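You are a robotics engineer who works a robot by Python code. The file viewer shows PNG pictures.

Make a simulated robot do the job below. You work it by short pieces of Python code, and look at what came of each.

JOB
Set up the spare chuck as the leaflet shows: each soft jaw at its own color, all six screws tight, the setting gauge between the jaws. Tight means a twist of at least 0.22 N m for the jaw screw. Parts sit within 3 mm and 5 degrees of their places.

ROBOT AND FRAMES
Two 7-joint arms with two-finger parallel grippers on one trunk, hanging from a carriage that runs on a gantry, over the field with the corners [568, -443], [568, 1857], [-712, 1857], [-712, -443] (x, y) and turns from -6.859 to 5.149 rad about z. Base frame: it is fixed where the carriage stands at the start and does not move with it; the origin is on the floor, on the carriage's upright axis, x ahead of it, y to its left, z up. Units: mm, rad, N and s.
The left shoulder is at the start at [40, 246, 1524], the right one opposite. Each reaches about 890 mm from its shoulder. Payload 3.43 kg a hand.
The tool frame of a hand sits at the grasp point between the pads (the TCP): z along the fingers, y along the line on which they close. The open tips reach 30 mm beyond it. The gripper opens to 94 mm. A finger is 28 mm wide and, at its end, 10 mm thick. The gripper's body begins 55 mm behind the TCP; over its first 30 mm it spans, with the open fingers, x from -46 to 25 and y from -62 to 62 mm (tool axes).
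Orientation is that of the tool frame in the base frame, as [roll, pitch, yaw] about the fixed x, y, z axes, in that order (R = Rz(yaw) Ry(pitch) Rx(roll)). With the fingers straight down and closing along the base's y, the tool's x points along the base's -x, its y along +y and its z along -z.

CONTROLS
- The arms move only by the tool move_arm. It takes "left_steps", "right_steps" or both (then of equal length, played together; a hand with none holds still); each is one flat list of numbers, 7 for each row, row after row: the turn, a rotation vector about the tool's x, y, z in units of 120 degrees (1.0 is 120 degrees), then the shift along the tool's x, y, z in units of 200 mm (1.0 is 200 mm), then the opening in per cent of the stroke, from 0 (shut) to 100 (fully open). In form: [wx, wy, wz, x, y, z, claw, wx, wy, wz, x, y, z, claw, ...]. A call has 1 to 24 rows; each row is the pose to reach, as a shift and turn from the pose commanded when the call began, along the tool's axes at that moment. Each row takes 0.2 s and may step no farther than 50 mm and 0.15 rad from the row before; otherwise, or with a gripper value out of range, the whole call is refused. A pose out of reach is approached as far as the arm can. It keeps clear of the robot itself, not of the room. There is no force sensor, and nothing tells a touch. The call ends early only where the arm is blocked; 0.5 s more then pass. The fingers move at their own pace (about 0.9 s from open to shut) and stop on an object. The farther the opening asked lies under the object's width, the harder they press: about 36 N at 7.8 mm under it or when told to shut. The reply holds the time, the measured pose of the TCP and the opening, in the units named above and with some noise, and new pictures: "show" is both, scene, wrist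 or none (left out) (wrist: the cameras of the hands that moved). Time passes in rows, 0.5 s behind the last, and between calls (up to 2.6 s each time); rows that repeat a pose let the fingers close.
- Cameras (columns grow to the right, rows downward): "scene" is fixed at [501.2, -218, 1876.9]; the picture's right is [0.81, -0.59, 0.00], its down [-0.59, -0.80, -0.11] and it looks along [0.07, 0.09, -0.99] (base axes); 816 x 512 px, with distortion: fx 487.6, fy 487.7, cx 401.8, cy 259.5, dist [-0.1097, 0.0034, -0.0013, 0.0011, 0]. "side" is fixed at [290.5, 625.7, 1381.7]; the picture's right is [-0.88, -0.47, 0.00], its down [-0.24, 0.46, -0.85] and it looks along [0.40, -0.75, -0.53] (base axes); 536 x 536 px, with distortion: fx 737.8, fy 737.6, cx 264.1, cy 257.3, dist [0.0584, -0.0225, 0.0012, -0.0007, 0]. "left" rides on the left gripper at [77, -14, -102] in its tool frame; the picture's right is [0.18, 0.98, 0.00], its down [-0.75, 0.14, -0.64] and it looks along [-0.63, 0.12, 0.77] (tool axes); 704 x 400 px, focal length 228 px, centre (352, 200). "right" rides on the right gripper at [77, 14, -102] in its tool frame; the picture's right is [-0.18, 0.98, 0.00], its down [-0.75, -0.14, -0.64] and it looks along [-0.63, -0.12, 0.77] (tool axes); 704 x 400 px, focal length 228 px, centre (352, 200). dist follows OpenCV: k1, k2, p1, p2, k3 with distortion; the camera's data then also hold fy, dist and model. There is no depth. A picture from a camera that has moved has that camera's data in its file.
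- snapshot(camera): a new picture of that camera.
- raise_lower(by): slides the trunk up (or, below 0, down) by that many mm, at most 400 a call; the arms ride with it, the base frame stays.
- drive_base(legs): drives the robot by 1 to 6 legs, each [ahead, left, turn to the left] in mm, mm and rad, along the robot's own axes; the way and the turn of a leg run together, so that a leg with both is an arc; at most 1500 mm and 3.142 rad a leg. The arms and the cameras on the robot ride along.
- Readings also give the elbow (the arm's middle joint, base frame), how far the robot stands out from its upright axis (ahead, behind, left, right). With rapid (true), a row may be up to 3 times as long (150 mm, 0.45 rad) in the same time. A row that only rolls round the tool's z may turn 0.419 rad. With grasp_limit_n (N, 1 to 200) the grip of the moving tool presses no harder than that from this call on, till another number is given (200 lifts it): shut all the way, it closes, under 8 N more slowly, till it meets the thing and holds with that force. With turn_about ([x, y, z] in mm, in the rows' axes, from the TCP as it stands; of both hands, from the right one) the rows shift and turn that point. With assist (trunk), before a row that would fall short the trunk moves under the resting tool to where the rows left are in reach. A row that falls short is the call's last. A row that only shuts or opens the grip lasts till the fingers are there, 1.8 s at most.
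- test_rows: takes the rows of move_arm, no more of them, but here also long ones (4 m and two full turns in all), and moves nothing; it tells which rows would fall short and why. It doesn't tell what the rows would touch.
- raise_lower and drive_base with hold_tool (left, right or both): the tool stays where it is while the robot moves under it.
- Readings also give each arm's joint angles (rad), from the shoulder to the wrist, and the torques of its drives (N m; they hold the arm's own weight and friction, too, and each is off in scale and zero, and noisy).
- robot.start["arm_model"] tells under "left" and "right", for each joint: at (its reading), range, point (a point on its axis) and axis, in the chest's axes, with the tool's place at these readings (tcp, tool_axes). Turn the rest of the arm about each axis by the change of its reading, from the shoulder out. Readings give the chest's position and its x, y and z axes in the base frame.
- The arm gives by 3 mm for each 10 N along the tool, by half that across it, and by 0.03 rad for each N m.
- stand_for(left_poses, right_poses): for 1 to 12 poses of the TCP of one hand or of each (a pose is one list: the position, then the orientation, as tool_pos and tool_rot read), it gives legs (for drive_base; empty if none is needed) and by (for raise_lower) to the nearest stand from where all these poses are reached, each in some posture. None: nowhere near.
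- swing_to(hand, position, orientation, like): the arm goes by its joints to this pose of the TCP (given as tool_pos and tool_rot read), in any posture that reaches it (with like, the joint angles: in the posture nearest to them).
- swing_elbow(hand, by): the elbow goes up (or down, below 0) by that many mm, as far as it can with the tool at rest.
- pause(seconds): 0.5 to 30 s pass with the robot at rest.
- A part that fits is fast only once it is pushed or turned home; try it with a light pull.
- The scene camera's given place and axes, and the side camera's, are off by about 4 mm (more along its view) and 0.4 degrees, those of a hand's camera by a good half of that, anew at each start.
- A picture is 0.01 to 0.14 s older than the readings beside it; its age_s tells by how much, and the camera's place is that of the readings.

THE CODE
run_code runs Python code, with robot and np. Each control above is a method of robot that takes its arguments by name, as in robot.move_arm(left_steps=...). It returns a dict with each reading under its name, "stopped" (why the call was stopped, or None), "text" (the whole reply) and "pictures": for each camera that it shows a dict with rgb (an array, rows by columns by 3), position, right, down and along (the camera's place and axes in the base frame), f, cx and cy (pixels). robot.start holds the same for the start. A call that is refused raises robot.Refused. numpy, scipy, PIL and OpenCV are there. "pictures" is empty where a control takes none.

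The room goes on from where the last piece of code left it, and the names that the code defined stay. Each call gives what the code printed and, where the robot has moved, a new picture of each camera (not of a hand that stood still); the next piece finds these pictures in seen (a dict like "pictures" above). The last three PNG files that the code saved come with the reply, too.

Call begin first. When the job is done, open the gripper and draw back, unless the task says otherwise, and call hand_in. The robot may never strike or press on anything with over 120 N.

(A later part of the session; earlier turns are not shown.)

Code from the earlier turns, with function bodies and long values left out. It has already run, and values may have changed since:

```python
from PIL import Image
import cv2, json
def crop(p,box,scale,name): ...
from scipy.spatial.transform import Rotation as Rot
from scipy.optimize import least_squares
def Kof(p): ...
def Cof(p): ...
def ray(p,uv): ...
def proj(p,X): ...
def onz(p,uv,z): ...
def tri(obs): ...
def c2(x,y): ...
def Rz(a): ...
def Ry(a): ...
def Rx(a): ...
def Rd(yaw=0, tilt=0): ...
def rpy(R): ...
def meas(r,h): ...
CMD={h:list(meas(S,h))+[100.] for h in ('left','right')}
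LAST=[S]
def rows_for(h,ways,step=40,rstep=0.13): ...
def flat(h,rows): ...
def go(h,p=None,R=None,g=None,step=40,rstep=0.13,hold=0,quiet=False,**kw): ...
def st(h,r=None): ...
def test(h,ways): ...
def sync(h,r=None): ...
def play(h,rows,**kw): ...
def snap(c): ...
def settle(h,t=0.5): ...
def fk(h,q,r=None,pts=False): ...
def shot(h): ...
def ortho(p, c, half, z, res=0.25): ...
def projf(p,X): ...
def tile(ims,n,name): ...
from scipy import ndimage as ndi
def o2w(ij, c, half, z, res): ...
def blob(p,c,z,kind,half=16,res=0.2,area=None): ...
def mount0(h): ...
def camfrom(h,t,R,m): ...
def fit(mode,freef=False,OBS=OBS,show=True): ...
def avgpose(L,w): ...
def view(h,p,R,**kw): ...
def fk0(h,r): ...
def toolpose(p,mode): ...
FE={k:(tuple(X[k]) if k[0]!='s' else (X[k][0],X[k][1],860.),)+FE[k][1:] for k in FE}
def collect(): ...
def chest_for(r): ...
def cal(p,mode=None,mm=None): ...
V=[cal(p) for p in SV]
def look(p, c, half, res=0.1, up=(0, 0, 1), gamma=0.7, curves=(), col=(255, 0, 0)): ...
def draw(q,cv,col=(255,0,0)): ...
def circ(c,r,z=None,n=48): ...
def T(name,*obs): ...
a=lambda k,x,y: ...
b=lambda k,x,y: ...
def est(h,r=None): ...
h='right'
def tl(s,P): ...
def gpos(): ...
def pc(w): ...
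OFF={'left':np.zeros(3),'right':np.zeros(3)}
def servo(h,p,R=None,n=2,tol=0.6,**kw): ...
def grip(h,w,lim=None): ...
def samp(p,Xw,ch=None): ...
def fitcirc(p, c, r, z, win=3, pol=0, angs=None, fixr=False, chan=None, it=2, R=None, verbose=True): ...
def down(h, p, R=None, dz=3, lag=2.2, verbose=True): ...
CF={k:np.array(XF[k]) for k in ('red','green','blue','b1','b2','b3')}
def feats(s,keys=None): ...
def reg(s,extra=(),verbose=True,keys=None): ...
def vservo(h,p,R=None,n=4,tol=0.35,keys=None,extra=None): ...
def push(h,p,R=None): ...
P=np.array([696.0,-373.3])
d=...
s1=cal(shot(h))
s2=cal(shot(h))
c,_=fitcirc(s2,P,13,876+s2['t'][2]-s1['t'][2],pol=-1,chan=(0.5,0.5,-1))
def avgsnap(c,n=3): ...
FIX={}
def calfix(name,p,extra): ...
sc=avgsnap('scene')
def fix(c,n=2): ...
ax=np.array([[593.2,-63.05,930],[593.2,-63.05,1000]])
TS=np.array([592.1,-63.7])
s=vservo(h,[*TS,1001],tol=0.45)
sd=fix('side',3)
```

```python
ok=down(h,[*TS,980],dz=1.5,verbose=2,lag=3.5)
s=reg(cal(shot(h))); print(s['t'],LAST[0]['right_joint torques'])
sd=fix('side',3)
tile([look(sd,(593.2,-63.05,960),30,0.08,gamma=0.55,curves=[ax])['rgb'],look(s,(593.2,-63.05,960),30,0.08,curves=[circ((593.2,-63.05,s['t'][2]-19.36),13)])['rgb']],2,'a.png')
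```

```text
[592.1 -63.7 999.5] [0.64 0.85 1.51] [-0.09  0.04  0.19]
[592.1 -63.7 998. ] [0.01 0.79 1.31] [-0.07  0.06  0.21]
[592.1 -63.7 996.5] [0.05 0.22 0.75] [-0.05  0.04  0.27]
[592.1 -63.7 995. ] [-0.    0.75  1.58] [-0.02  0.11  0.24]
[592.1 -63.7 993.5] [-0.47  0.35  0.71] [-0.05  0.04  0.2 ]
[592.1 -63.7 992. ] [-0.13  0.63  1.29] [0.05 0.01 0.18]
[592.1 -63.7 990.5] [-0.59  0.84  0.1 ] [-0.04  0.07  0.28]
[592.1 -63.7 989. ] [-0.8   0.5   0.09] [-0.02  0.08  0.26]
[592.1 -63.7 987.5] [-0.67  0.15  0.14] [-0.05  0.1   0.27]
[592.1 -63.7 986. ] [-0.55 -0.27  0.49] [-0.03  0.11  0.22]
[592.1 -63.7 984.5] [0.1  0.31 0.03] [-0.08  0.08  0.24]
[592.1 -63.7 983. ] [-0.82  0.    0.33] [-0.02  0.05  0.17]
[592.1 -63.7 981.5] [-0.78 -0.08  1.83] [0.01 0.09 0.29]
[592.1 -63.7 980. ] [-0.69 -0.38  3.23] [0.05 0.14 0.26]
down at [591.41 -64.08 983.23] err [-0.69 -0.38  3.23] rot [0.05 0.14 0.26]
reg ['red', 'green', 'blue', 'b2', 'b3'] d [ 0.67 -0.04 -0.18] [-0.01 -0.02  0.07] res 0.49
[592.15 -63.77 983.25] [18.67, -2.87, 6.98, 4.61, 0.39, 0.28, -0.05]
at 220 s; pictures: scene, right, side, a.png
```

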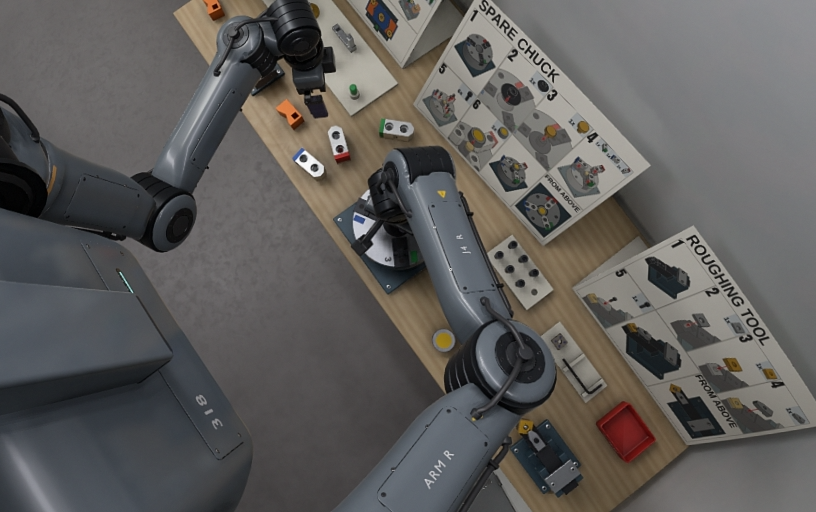

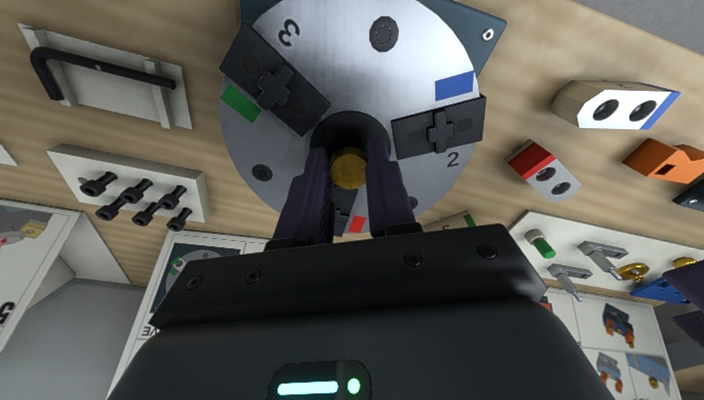

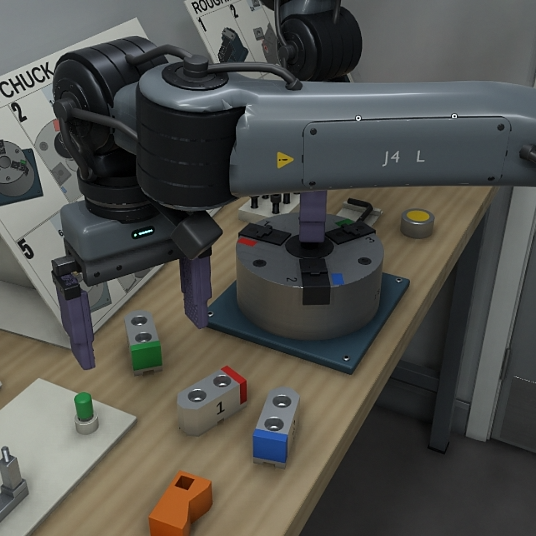

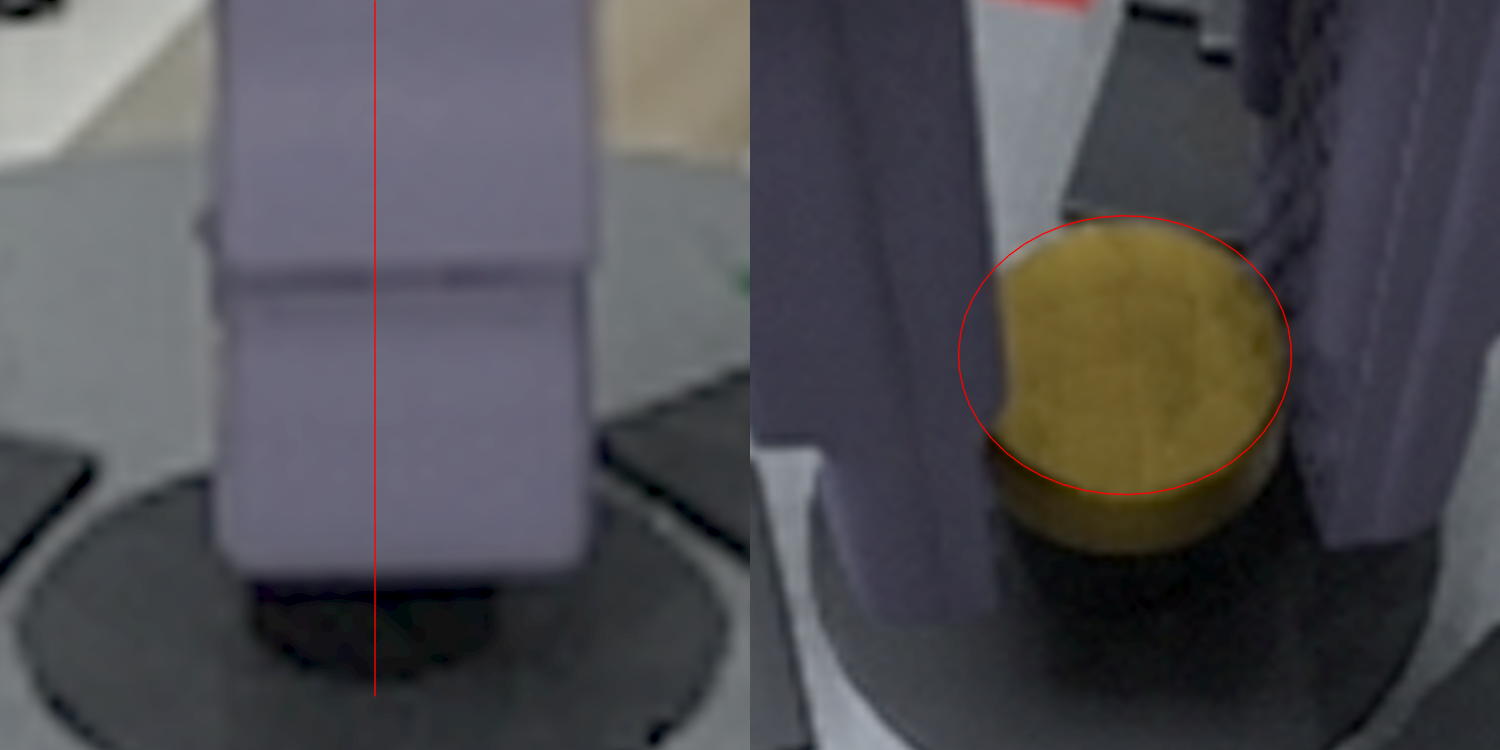

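```python
for z in (978.5,977,981,983.3,985,986,983,978,983):
    t=push(h,[*TS,z])
```

```text
[592.1 -63.7 978.5] -> [591.61 -64.02 983.17] rot [0.03 0.13 0.3 ] tq [16.62 -2.76  6.27  3.02  0.89  0.01 -0.11]
[592.1 -63.7 977. ] -> [591.2  -63.71 982.53] rot [-0.03  0.15  0.31] tq [16.04 -2.63  5.65  2.7   1.26  0.   -0.06]
[592.1 -63.7 981. ] -> [591.82 -63.95 983.27] rot [-0.02  0.1   0.33] tq [19.05 -2.88  7.57  5.29  0.16  0.26 -0.02]
[592.1 -63.7 983.3] -> [591.63 -64.1  982.78] rot [-0.01  0.08  0.23] tq [20.59 -3.21  8.2   6.29 -0.55  0.42 -0.02]
[592.1 -63.7 985. ] -> [591.51 -63.63 984.46] rot [-0.08 -0.09  0.21] tq [20.03 -3.57  7.74  6.01 -0.27  0.75 -0.03]
[592.1 -63.7 986. ] -> [591.67 -63.82 985.48] rot [-0.   -0.02  0.28] tq [20.38 -3.04  7.96  5.88 -0.27  0.55 -0.09]
[592.1 -63.7 983. ] -> [590.99 -63.99 982.6 ] rot [-0.15 -0.09  0.15] tq [19.   -3.78  7.55  6.42  0.05  0.68 -0.07]
[592.1 -63.7 978. ] -> [591.34 -63.06 982.77] rot [-0.04  0.08  0.27] tq [15.79 -2.58  5.93  2.64  1.12  0.13 -0.08]
[592.1 -63.7 983. ] -> [591.35 -64.16 983.03] rot [-0.08  0.    0.27] tq [18.41 -3.44  7.24  5.25 -0.57  0.53  0.  ]
at 225 s; pictures: scene, side
```

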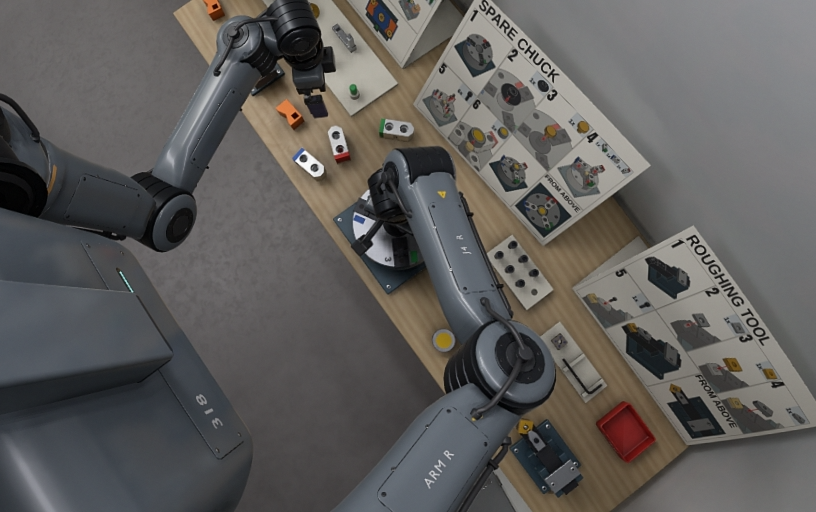

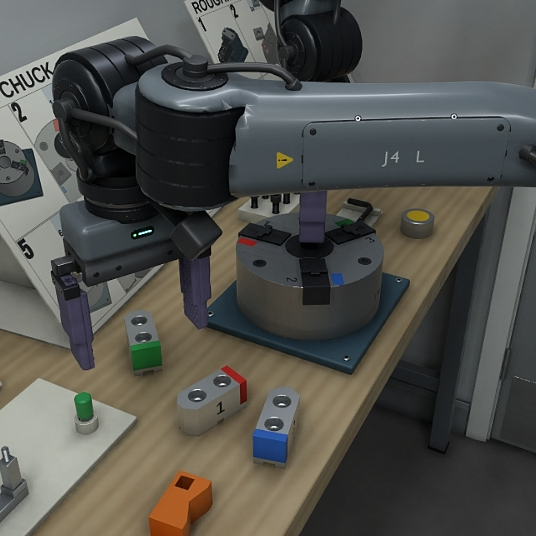

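```python
grip(h,42)
down(h,[*TS,1020],dz=20,lag=10)
go(h,[572,-78,1010],Rd(35,20),quiet=True,g=100)
go(h,[560,-87,1003],Rd(35,45),quiet=True)
s=reg(cal(shot(h))); sd=fix('side',3)
tile([look(sd,(593.2,-63.05,952),25,0.07,gamma=0.55)['rgb'],look(s,(593.2,-63.05,952),25,0.07,gamma=0.55)['rgb']],2,'a.png')
print(s['position'])
```

```text
width 41.8
down at [ 591.41  -63.86 1019.77] err [-0.69 -0.16 -0.23] rot [-0.04 -0.03 -0.02]
reg ['green', 'blue', 'b1', 'b2', 'b3'] d [ 0.78 -0.42  0.31] [-0.08 -0.03  0.03] res 0.36
[ 449.87 -145.46 1020.98]
at 230 s; pictures: scene, right, side, a.png
```

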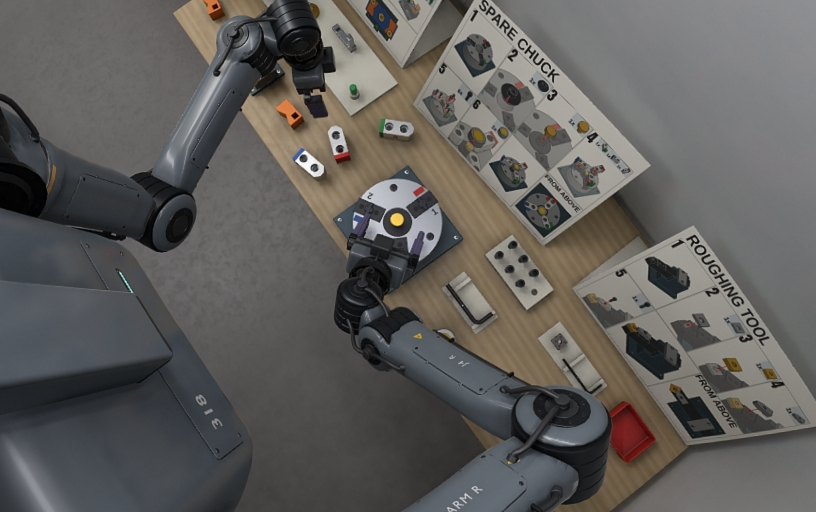

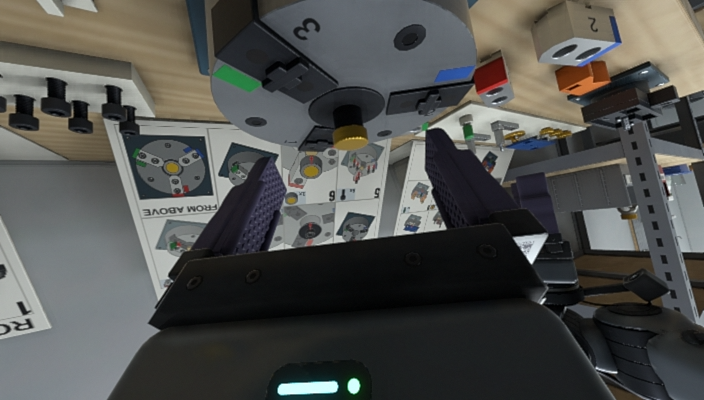

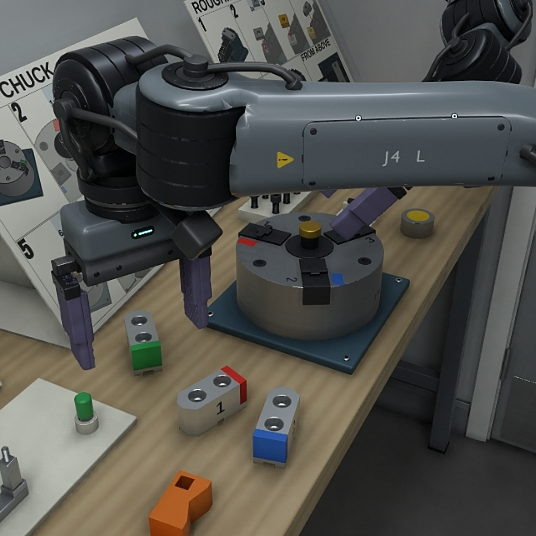

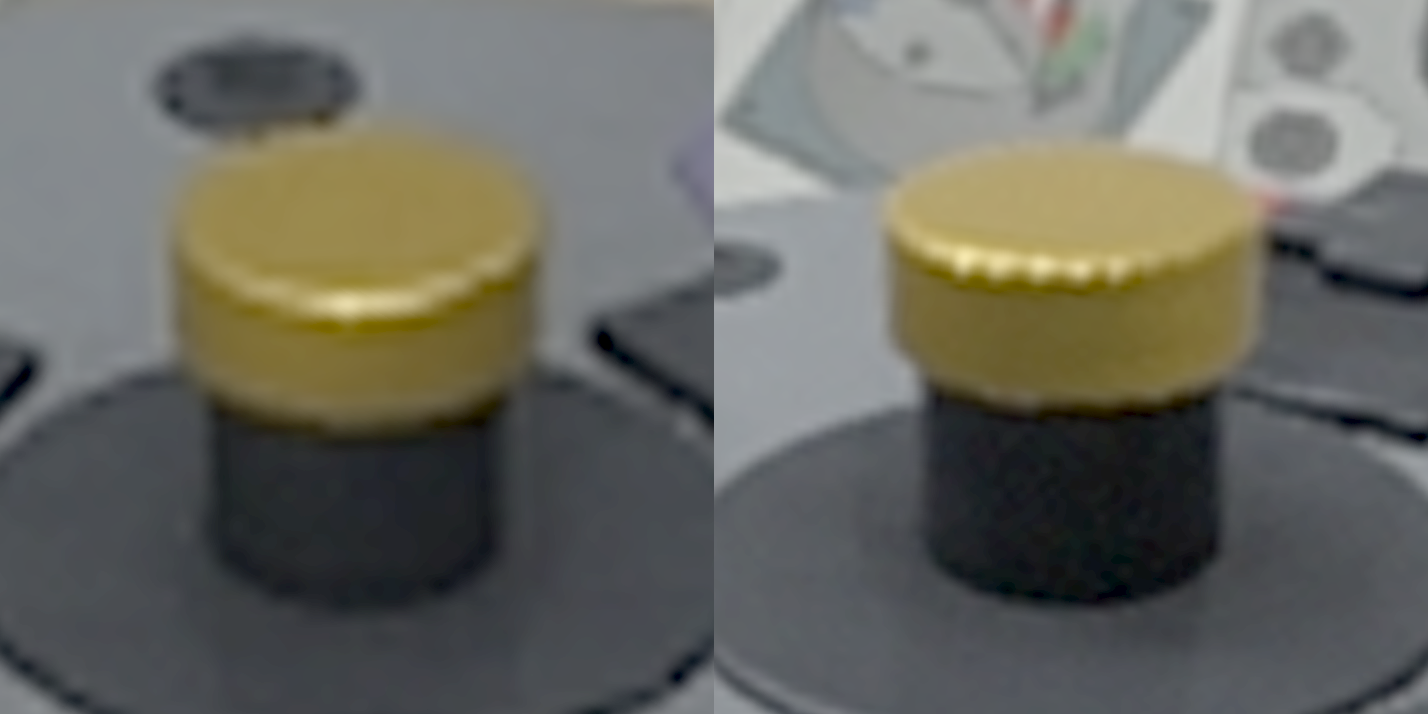

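```python
go(h,[580,-72,1020],Rd(60,15),quiet=True,g=pc(42))
go(h,[593.2,-63.05,1015],Rd(140),quiet=True)
s=vservo(h,[593.2,-63.05,1000],tol=0.5)
assert down(h,[593.2,-63.05,984],dz=6)
grip(h,0,lim=25)
for yaw in range(140,9,-20):
    t=push(h,[593.2,-63.05,982],Rd(yaw))
for z in (984,986,987,984,980,984):
    t=push(h,[593.2,-63.05,z])
```

```text
vis 4 err [-0.62  1.12  0.73] rot [ 0.13  0.14 -0.02]
 vis 5 err [-0.28 -0.39 -0.23] rot [ 0.1   0.16 -0.04]
down at [593.   -63.84 982.48] err [-0.2  -0.79 -1.52] rot [ 0.13  0.13 -0.06]
width 24.9
[593.2  -63.05 982.  ] -> [592.93 -62.92 982.43] rot [ 0.13  0.18 -0.07] tq [18.23 -1.39  6.22  1.23 -0.1   0.03 -0.12]
[593.2  -63.05 982.  ] -> [593.96 -63.7  982.36] rot [0.17 0.08 0.14] tq [18.31 -1.11  6.4   2.43 -0.45  0.05  0.01]
[593.2  -63.05 982.  ] -> [593.88 -64.51 982.18] rot [ 0.06 -0.14 -0.02] tq [18.35 -1.61  6.61  3.46 -0.75  0.43  0.01]
[593.2  -63.05 982.  ] -> [593.62 -64.14 981.83] rot [ 0.08 -0.13 -0.04] tq [19.03 -2.29  6.98  3.   -0.42  0.14  0.  ]
[593.2  -63.05 982.  ] -> [593.55 -63.71 982.96] rot [-0.11 -0.14 -0.02] tq [18.52 -2.15  6.92  3.81 -0.26  0.11 -0.02]
[593.2  -63.05 982.  ] -> [593.64 -63.35 983.28] rot [-0.05 -0.14  0.21] tq [18.66 -2.07  6.96  4.77 -0.41  0.1  -0.03]
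[593.2  -63.05 982.  ] -> [592.85 -63.09 983.67] rot [ 0.09 -0.17 -0.15] tq [18.34 -2.72  6.91  4.52 -0.46  0.14  0.  ]
[593.2  -63.05 984.  ] -> [592.65 -63.82 983.67] rot [ 0.21 -0.35 -0.21] tq [19.24 -2.7   7.16  6.29 -1.01  0.32 -0.04]
[593.2  -63.05 986.  ] -> [592.41 -63.41 985.5 ] rot [ 0.12 -0.22 -0.2 ] tq [20.92 -3.39  7.78  6.17 -0.7   0.41 -0.09]
[593.2  -63.05 987.  ] -> [593.76 -63.23 986.93] rot [ 0.14 -0.19 -0.07] tq [21.24 -2.79  7.94  5.9  -0.48  0.22 -0.09]
[593.2  -63.05 984.  ] -> [592.83 -63.12 983.74] rot [ 0.02 -0.18 -0.02] tq [20.23 -3.47  7.56  5.97 -0.48  0.21 -0.07]
[593.2  -63.05 980.  ] -> [593.25 -62.77 983.33] rot [ 0.04 -0.16 -0.04] tq [17.23 -2.64  6.32  3.81  0.54 -0.09 -0.1 ]
[593.2  -63.05 984.  ] -> [593.4  -63.62 983.79] rot [ 0.11 -0.4  -0.14] tq [19.5  -3.05  7.51  6.18 -0.72  0.36 -0.06]
at 248 s; pictures: scene, right, side
```

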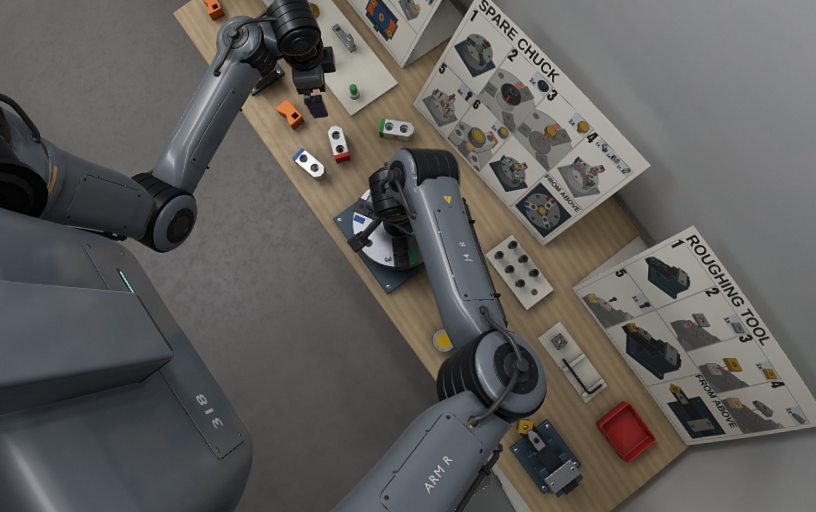

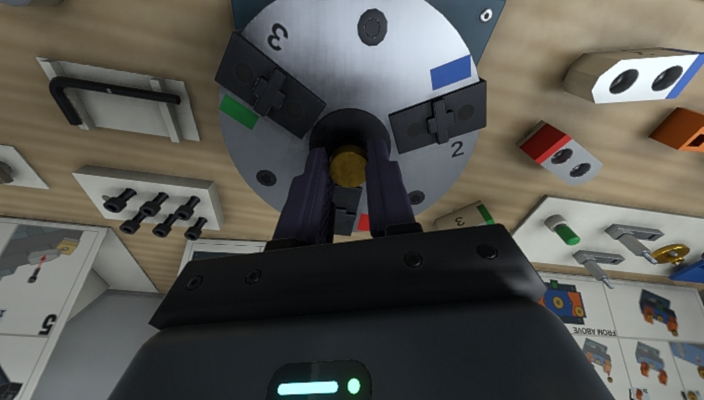

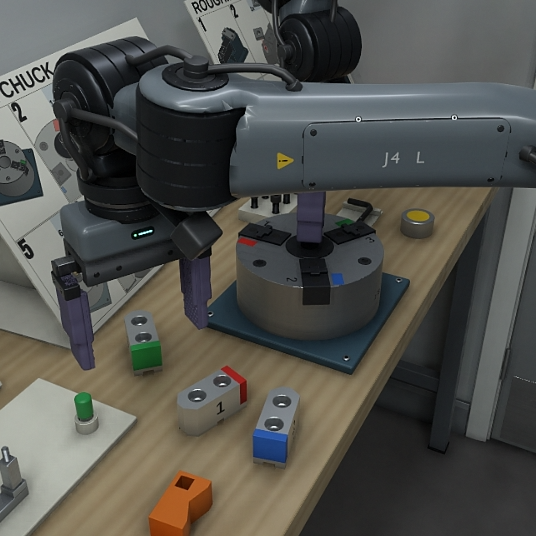

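```python
push(h,[593.2,-63.05,982]); grip(h,42)
down(h,[593.2,-63.05,1030],dz=25,lag=10)
go(h,[600,-330,1060],Rd(30),quiet=True)
sc=fix('scene',3)
JV=V[11:15]
J0={'blue':(517,155),'red':(577,148),'green':(688,108)}
tile([ortho(sc,c,50,888,0.25) for c in J0.values()]+[ortho(JV[1],J0['blue'],50,888,0.25),ortho(JV[1],J0['red'],50,888,0.25),ortho(JV[0],J0['green'],50,888,0.25)]+[ortho(JV[2],J0['blue'],50,888,0.25),ortho(JV[3],J0['red'],50,888,0.25),ortho(V[15],J0['green'],50,888,0.25)],3,'a.png')
LJ=look(JV[2],(517,155,870),(50,35),0.08); Image.fromarray(LJ['rgb']).save('b.png')
```

```text
[593.2  -63.05 982.  ] -> [592.95 -63.29 982.96] rot [-0.   -0.18 -0.14] tq [18.68 -3.19  6.88  4.75 -0.08  0.26 -0.08]
width 41.7
down at [ 592.79  -63.8  1030.47] err [-0.41 -0.75  0.47] rot [ 0.08 -0.23 -0.14]
at 253 s; pictures: scene, right, side, a.png, b.png
```

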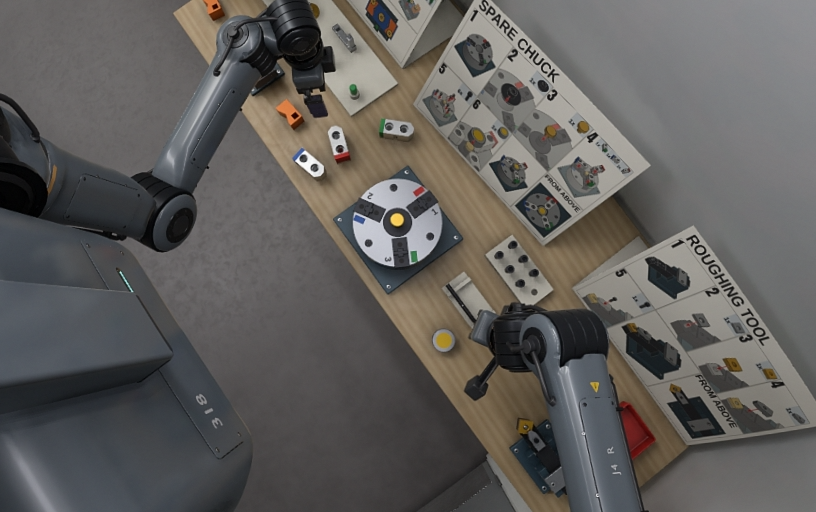

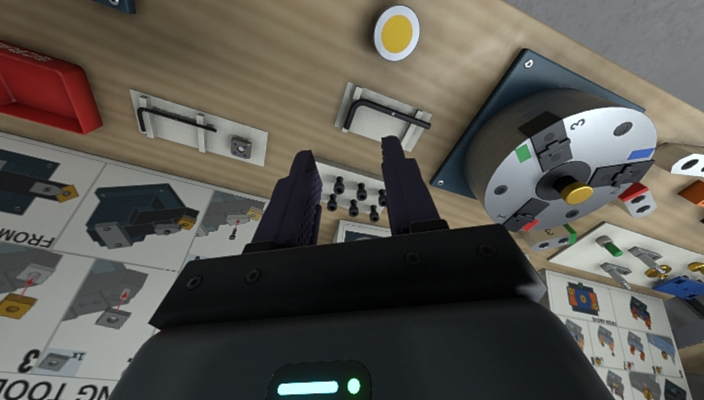

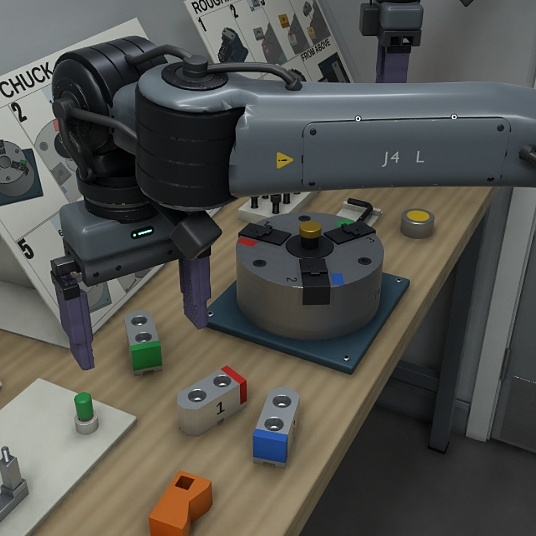

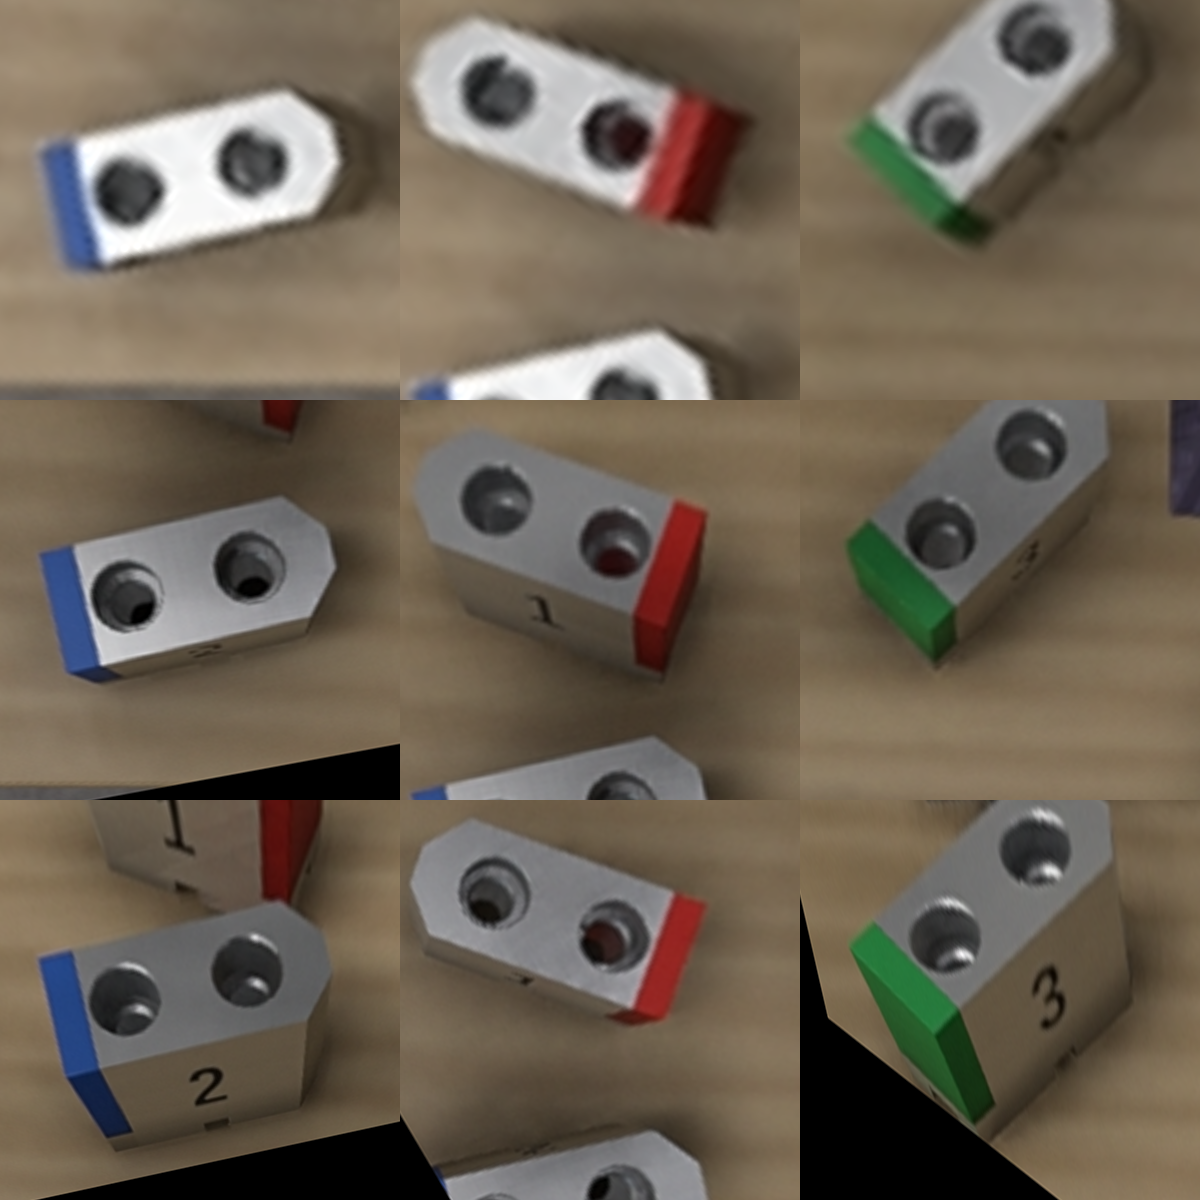

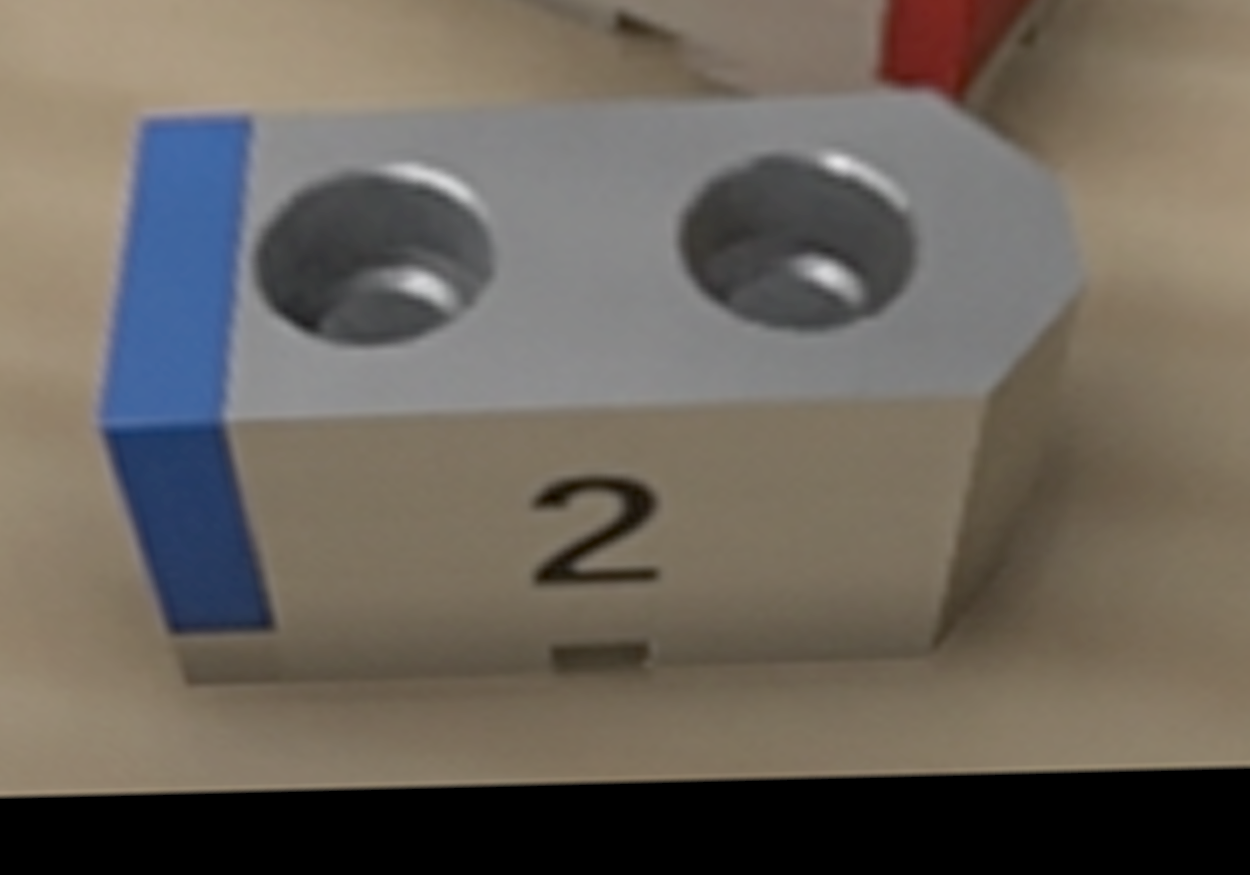

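```python
def edgefit(model,x0,views,sig,wins=(3,1.5,1.0),verbose=True,gmin=1.0):
    # model(x)->points,tangents ; search across the edge in the picture
    x=np.array(x0,float); x0=x.copy(); sig=np.array(sig,float)
    for win in wins:
        Pm,Tm=model(x); D=[]
        for p in views:
            uv=projf(p,Pm); tv=projf(p,Pm+0.1*Tm)-uv; tv/=np.linalg.norm(tv,axis=1)[:,None]; nv=np.stack([-tv[:,1],tv[:,0]],-1)
            scale=p['f']/np.mean((Pm-p['position'])@Cof(p)[2]); w=max(win*scale,1.3)
            d=np.arange(-w-1,w+1.001,0.125)
            G=(uv[:,None,:]+nv[:,None,:]*d[None,:,None]).astype(np.float32)
            im=np.sqrt(p['rgb'].astype(np.float32)+4)*16
            I=sum(cv2.remap(im,(G[...,0]+k*tv[:,None,0]).astype(np.float32),(G[...,1]+k*tv[:,None,1]).astype(np.float32),cv2.INTER_CUBIC) for k in (-.7,0,.7))/3
            g=np.linalg.norm(ndi.gaussian_filter1d(I,3,axis=1,order=1,mode='nearest'),axis=-1)[:,8:-8]*8; d=d[8:-8]
            j=g.argmax(1); H,W=im.shape[:2]
            ok=(j>0)&(j<len(d)-1)&(g.max(1)>4*gmin)&(uv[:,0]>3)&(uv[:,0]<W-3)&(uv[:,1]>3)&(uv[:,1]<H-3)
            if 'mask' in p: ok&=~p['mask'][np.clip(uv[:,1].round().astype(int),0,H-1),np.clip(uv[:,0].round().astype(int),0,W-1)]
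            D.append((p,ok,uv+nv*d[j][:,None],nv))
        def res(x):
            Pm,_=model(x); return np.concatenate([(((projf(p,Pm)-e)*nv).sum(1))[ok] for p,ok,e,nv in D]+[(x-x0)/sig*0.3])
        o=least_squares(res,x,loss='cauchy',f_scale=0.3); x=o.x
    r=o.fun[:-len(x)]
    if verbose: print('fit',x,'n',len(r),'of',len(Pm)*len(views),'inl',(np.abs(r)<0.5).sum())
    return x
def seg(a,b,step=1.0,trim=1.0):
    a=np.array(a,float);b=np.array(b,float); L=np.linalg.norm(b-a); t=(b-a)/L; s=np.linspace(trim,L-trim,step if isinstance(step,int) else max(2,int(L/step)))
    return a+s[:,None]*t,np.tile(t,(len(s),1))
def arc(c,r,n=36,a0=0,a1=360):
    a=np.radians(np.linspace(a0,a1,n,endpoint=(a1-a0)<360)); return np.array(c,float)+r*np.stack([np.cos(a),np.sin(a),0*a],-1),np.stack([-np.sin(a),np.cos(a),0*a],-1)
def cat(L): return np.vstack([l[0] for l in L]),np.vstack([l[1] for l in L])
JS=np.array([16,8.9,15.6,34.5,26.5,-27.,-37.5,4.5])
def jawloc(S=None):
    hs,hr,w,e,b,n0,n1,nw=JS if S is None else S
    return cat([arc((hs,0,0),hr),arc((-hs,0,0),hr),seg((n0,w,0),(e,w,0),40),seg((n0,-w,0),(e,-w,0),40),seg((e,-w,0),(e,w,0),24),seg((b,-w,0),(b,w,0),24),seg((n0,w,0),(n1,nw,0),10),seg((n0,-w,0),(n1,-nw,0),10),seg((n1,-nw,0),(n1,nw,0),6)])
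def place(PT,x,R=None):
    R=Rz(x[3]) if R is None else R; return PT[0]@R.T+x[:3],PT[1]@R.T
def dots(q,P,col=(255,0,0)):
    for u,v in projf(q,P): cv2.circle(q['rgb'],(int(u*16),int(v*16)),20,col,-1,cv2.LINE_AA,4)
    return q
xb=edgefit(lambda x:place(jawloc(x[4:]),x),np.r_[522,157.5,890,102.8,JS],[JV[1],JV[2],JV[3]],[5,5,5,5]+[2]*8)
xr=edgefit(lambda x:place(jawloc(x[4:]),x),np.r_[597,159,890,-110,JS],[JV[1],JV[2],JV[3]],[5,5,5,5]+[2]*8)
xg=edgefit(lambda x:place(jawloc(x[4:]),x),np.r_[715,111,890,135,JS],[JV[0],V[15]],[5,5,5,5]+[2]*8)
tile([dots(look(v,x[:3],45,0.15),place(jawloc(x[4:]),x)[0])['rgb'] for v,x in ((JV[1],xb),(JV[3],xr),(JV[0],xg),(JV[2],xb),(JV[1],xr),(V[15],xg))],3,'a.png')
```

```text
fit [521.94 158.54 886.39 103.35  16.19   8.73  15.53  35.01  26.08 -28.54 -37.55   5.21] n 572 of 678 inl 369
fit [ 598.32  159.19  885.76 -110.12   15.96    8.98   15.67   35.11   26.61  -28.12  -37.04    5.56] n 648 of 678 inl 429
fit [716.42 111.35 886.29 134.49  15.97   8.6   15.56  34.64  25.66 -28.25 -37.3    5.03] n 438 of 452 inl 371
at 253 s; pictures: a.png
```

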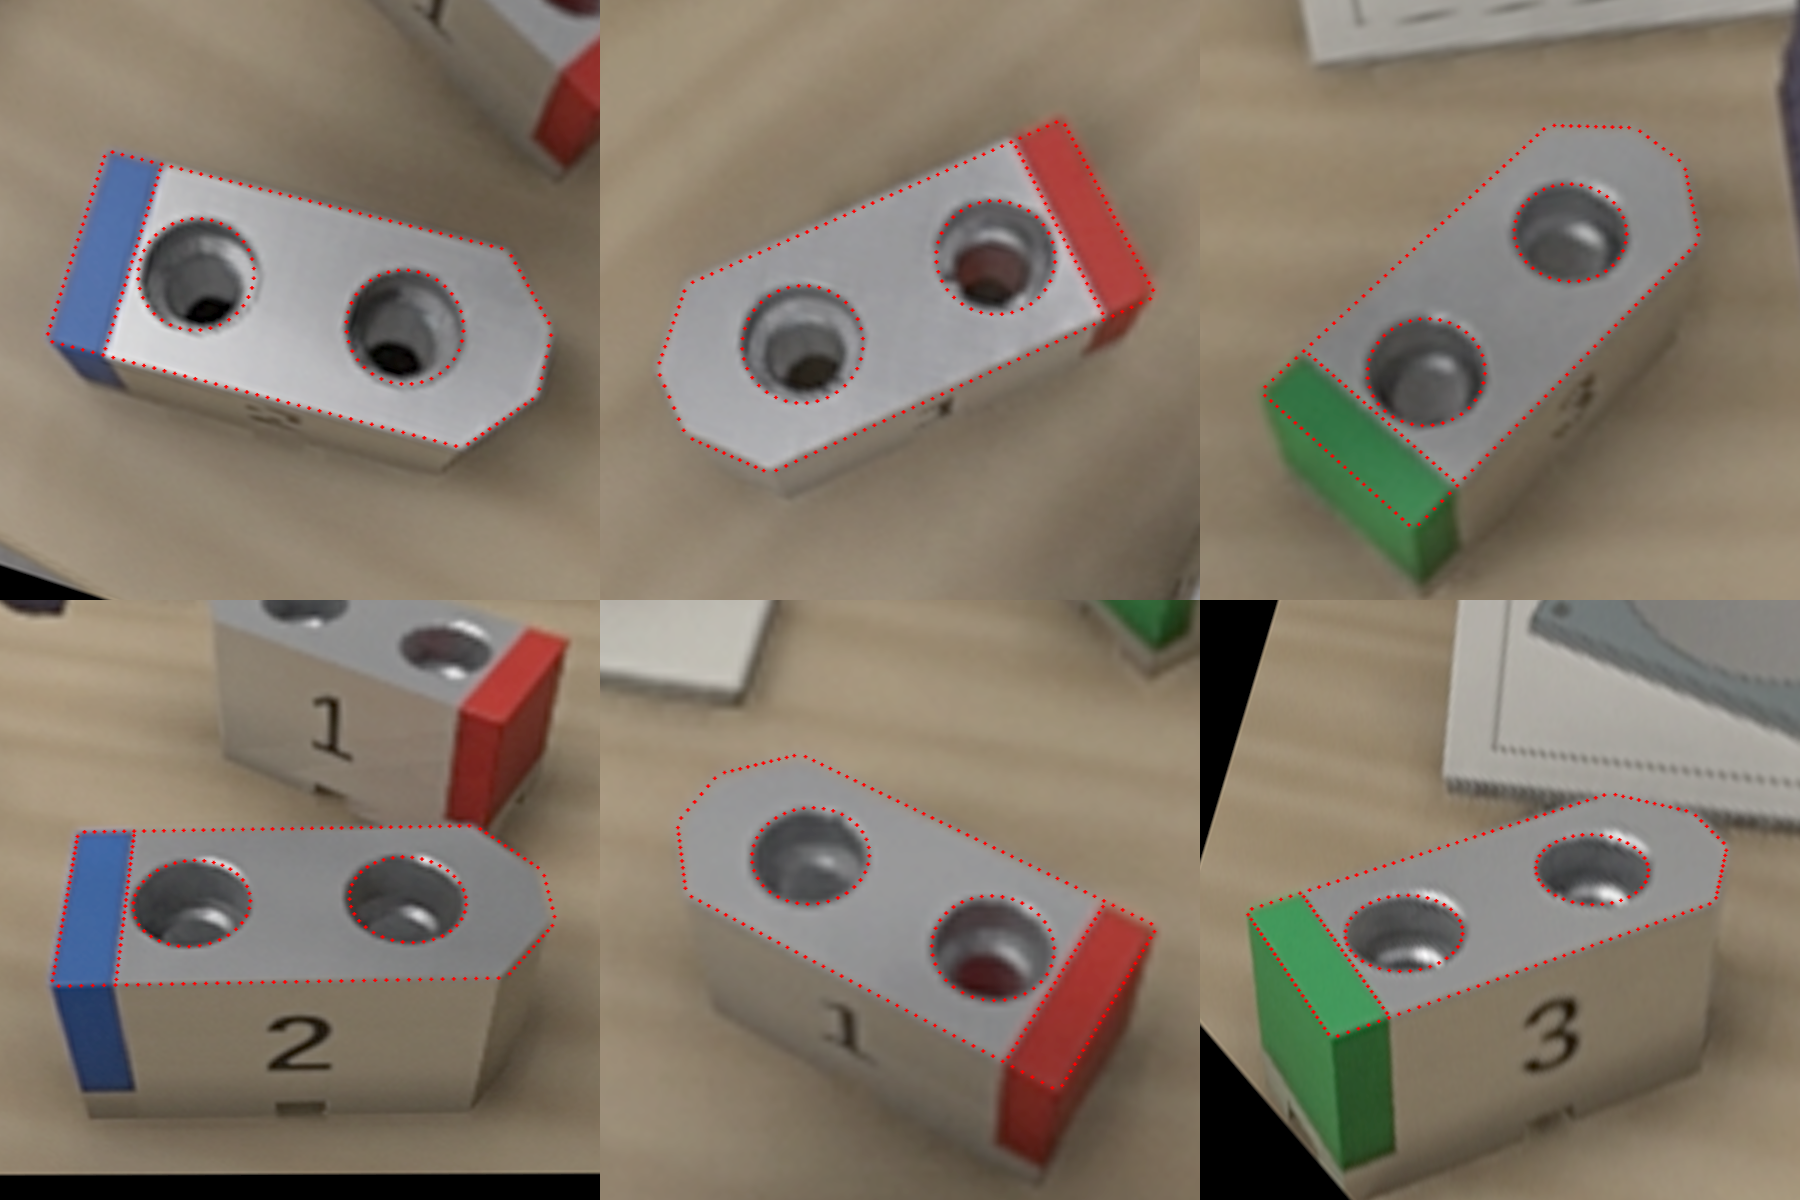

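```python
JS=np.array([16,8.8,15.55,34.9,26.2,-28.3,-37.3,5.2])
Rj=Rz(xb[3])
for uv in [(188,683),(553,670),(650,668),(553,646),(935,652),(170,630)]:
    o,v=ray(LJ,uv); o=Rj.T@(o-xb[:3]); v=Rj.T@v; print(o+v*(15.55-o[1])/v[1])
def fingermask(s,w=None):
    # pixels covered by the hand
    w=s['r'][s['cam']+'_gripper_width'] if w is None else w
    M=np.zeros(s['rgb'].shape[:2],np.uint8)
    boxes=[]
    for sg in (1,-1):
        boxes+=[((-15,15),(sg*(w/2-.3),sg*(w/2+11)),(-50,31)),((-15.5,15.5),(sg*(w/2-.3),sg*(w/2+18)),(-50,12))]
    boxes+=[((-46,26),(-63,63),(-85,-53))]
    for bx in boxes:
        Pb=np.array([[a,b,c] for a in bx[0] for b in bx[1] for c in bx[2]])
        cv2.fillConvexPoly(M,cv2.convexHull(projf(s,tl(s,Pb)).round().astype(np.int32)),1)
    s['mask']=ndi.binary_dilation(M>0,iterations=1); return s
def fitjaw(s,x,zs=0.3,wins=(3,1.5,1),v=True):
    return edgefit(lambda x:place(jawloc(),x),x[:4],[fingermask(s)],[3,3,zs,3],wins=wins,verbose=v)
h='left'
JAW={'blue':np.r_[xb[:2],886.2,xb[3]],'red':np.r_[xr[:2],886.2,xr[3]],'green':np.r_[xg[:2],886.2,xg[3]]}
x=JAW['blue']
go(h,[x[0],x[1],990],Rd(x[3]-180),g=pc(52),quiet=True)
servo(h,[x[0],x[1],930])
s=cal(shot(h)); x=fitjaw(s,x); 
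q=dots(look(s,x[:3],50,0.12),place(jawloc(),x)[0]); Image.fromarray(q['rgb']).save('a.png')
```

```text
[ 34.76  15.55 -35.06]
[  4.2   15.55 -35.38]
[ -4.    15.55 -35.7 ]
[  4.09  15.55 -31.54]
[-28.14  15.55 -34.99]
[ 34.81  15.55 -26.72]
left at [523.34 158.63 930.75] err [1.4  0.08 0.75] rot [-0.13 -0.24  0.29] w 52.1
fit [523.   158.6  887.07 103.31] n 224 of 226 inl 215
at 258 s; pictures: scene, left, side, a.png
```

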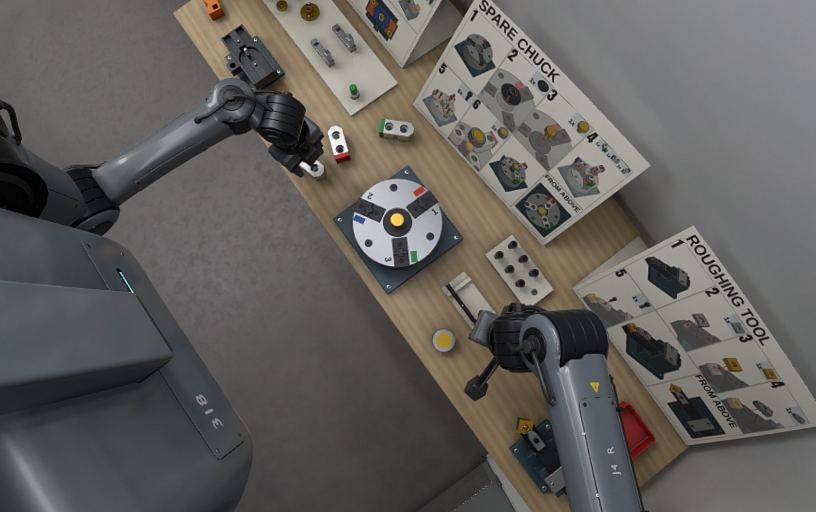

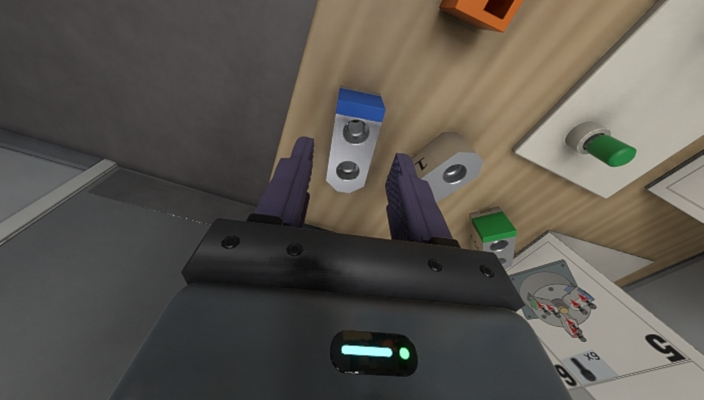

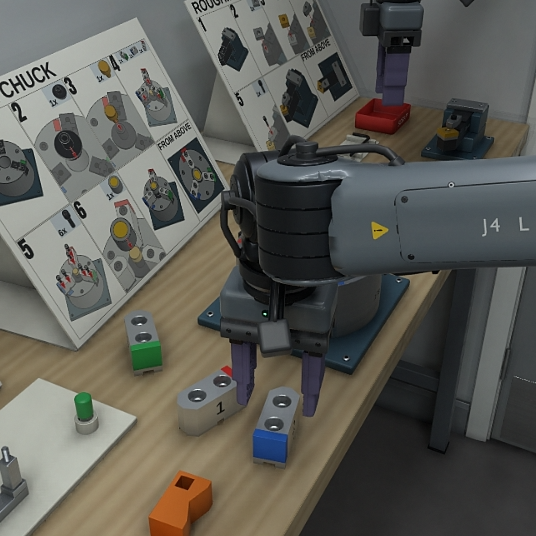

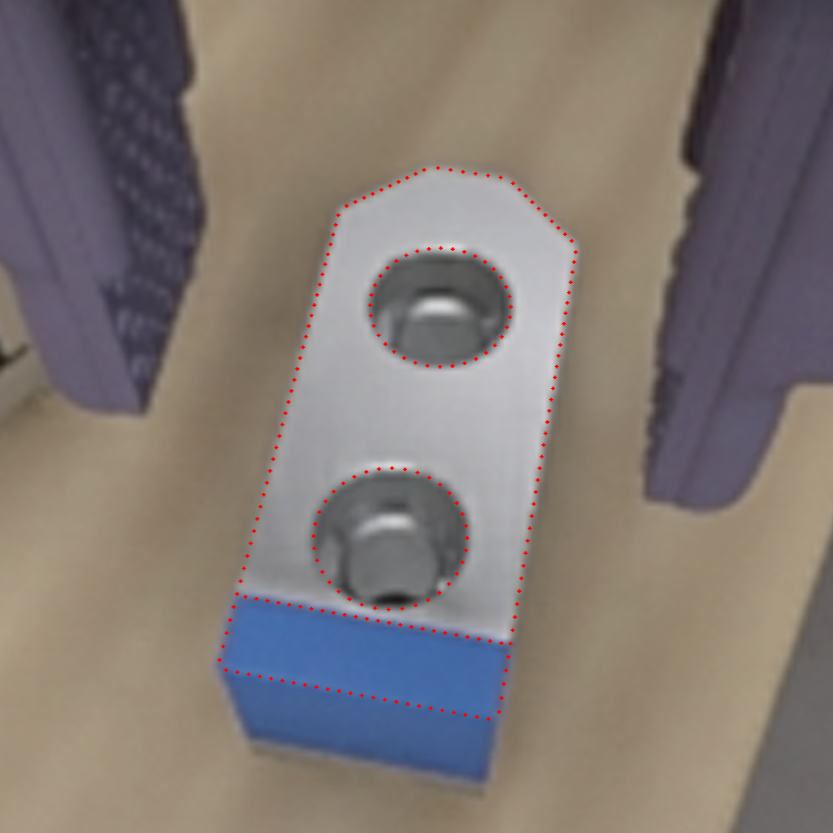

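```python
def inhand(s,x):
    return s['R'].T@(x[:3]-s['t']),(x[3]-np.degrees(np.arctan2(-s['R'][1,0],-s['R'][0,0]))+180)%360-180
def pickjaw(x,dy):
    R=Rd(x[3]+dy-0.2)
    go(h,np.r_[x[:2],920]+OFF[h],R,quiet=True)
    s=cal(shot(h)); x2=fitjaw(s,x); assert np.linalg.norm(x2[:2]-x[:2])<2
    assert down(h,[x[0],x[1],897],R,dz=4)
    s=cal(shot(h)); x2=fitjaw(s,x2); d,a=inhand(s,x2); print('in hand',d,a)
    if abs(d[1])>0.6: go(h,CMD[h][0]+s['R']@np.r_[d[:2],0],quiet=True)
    grip(h,0,lim=200)
    s1=cal(shot(h)); x1=fitjaw(s1,x2); print('in hand',inhand(s1,x1))
    go(h,CMD[h][0]+[0,0,50],step=15,quiet=True)
    s2=cal(shot(h)); x3=fitjaw(s2,np.r_[x1[:3]+s2['t']-s1['t'],x1[3]]); print('in hand',inhand(s2,x3))
    x4=fitjaw(s2,x3,zs=3); print('in hand, free z',inhand(s2,x4))
    tile([dots(look(a,b[:3],50,0.14),place(jawloc(),b)[0])['rgb'] for a,b in ((s1,x1),(s2,x3))],2,'a.png')
    return inhand(s2,x3)
IH=pickjaw(np.r_[522.4,158.6,886.3,103.3],-180)
```

```text
fit [522.29 158.73 887.24 103.26] n 224 of 226 inl 200
down at [522.58 158.4  898.32] err [ 0.18 -0.2   1.32] rot [-0.16 -0.12 -0.03]
fit [522.36 158.8  887.24 103.25] n 216 of 226 inl 185
in hand [ 0.4  -0.56 11.23] -179.85654143006064
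width 30.9
fit [523.13 158.74 887.15 103.24] n 151 of 226 inl 119
in hand (array([ 0.4 ,  0.38, 11.24]), np.float64(-179.87212508544337))
fit [523.   158.12 936.84 103.1 ] n 149 of 226 inl 121
in hand (array([ 0.38,  0.33, 11.16]), np.float64(-179.9574430853961))
fit [522.99 158.13 936.87 103.11] n 149 of 226 inl 122
in hand, free z (array([ 0.4 ,  0.32, 11.13]), np.float64(-179.9456965541217))
at 267 s; pictures: scene, left, side, a.png
```

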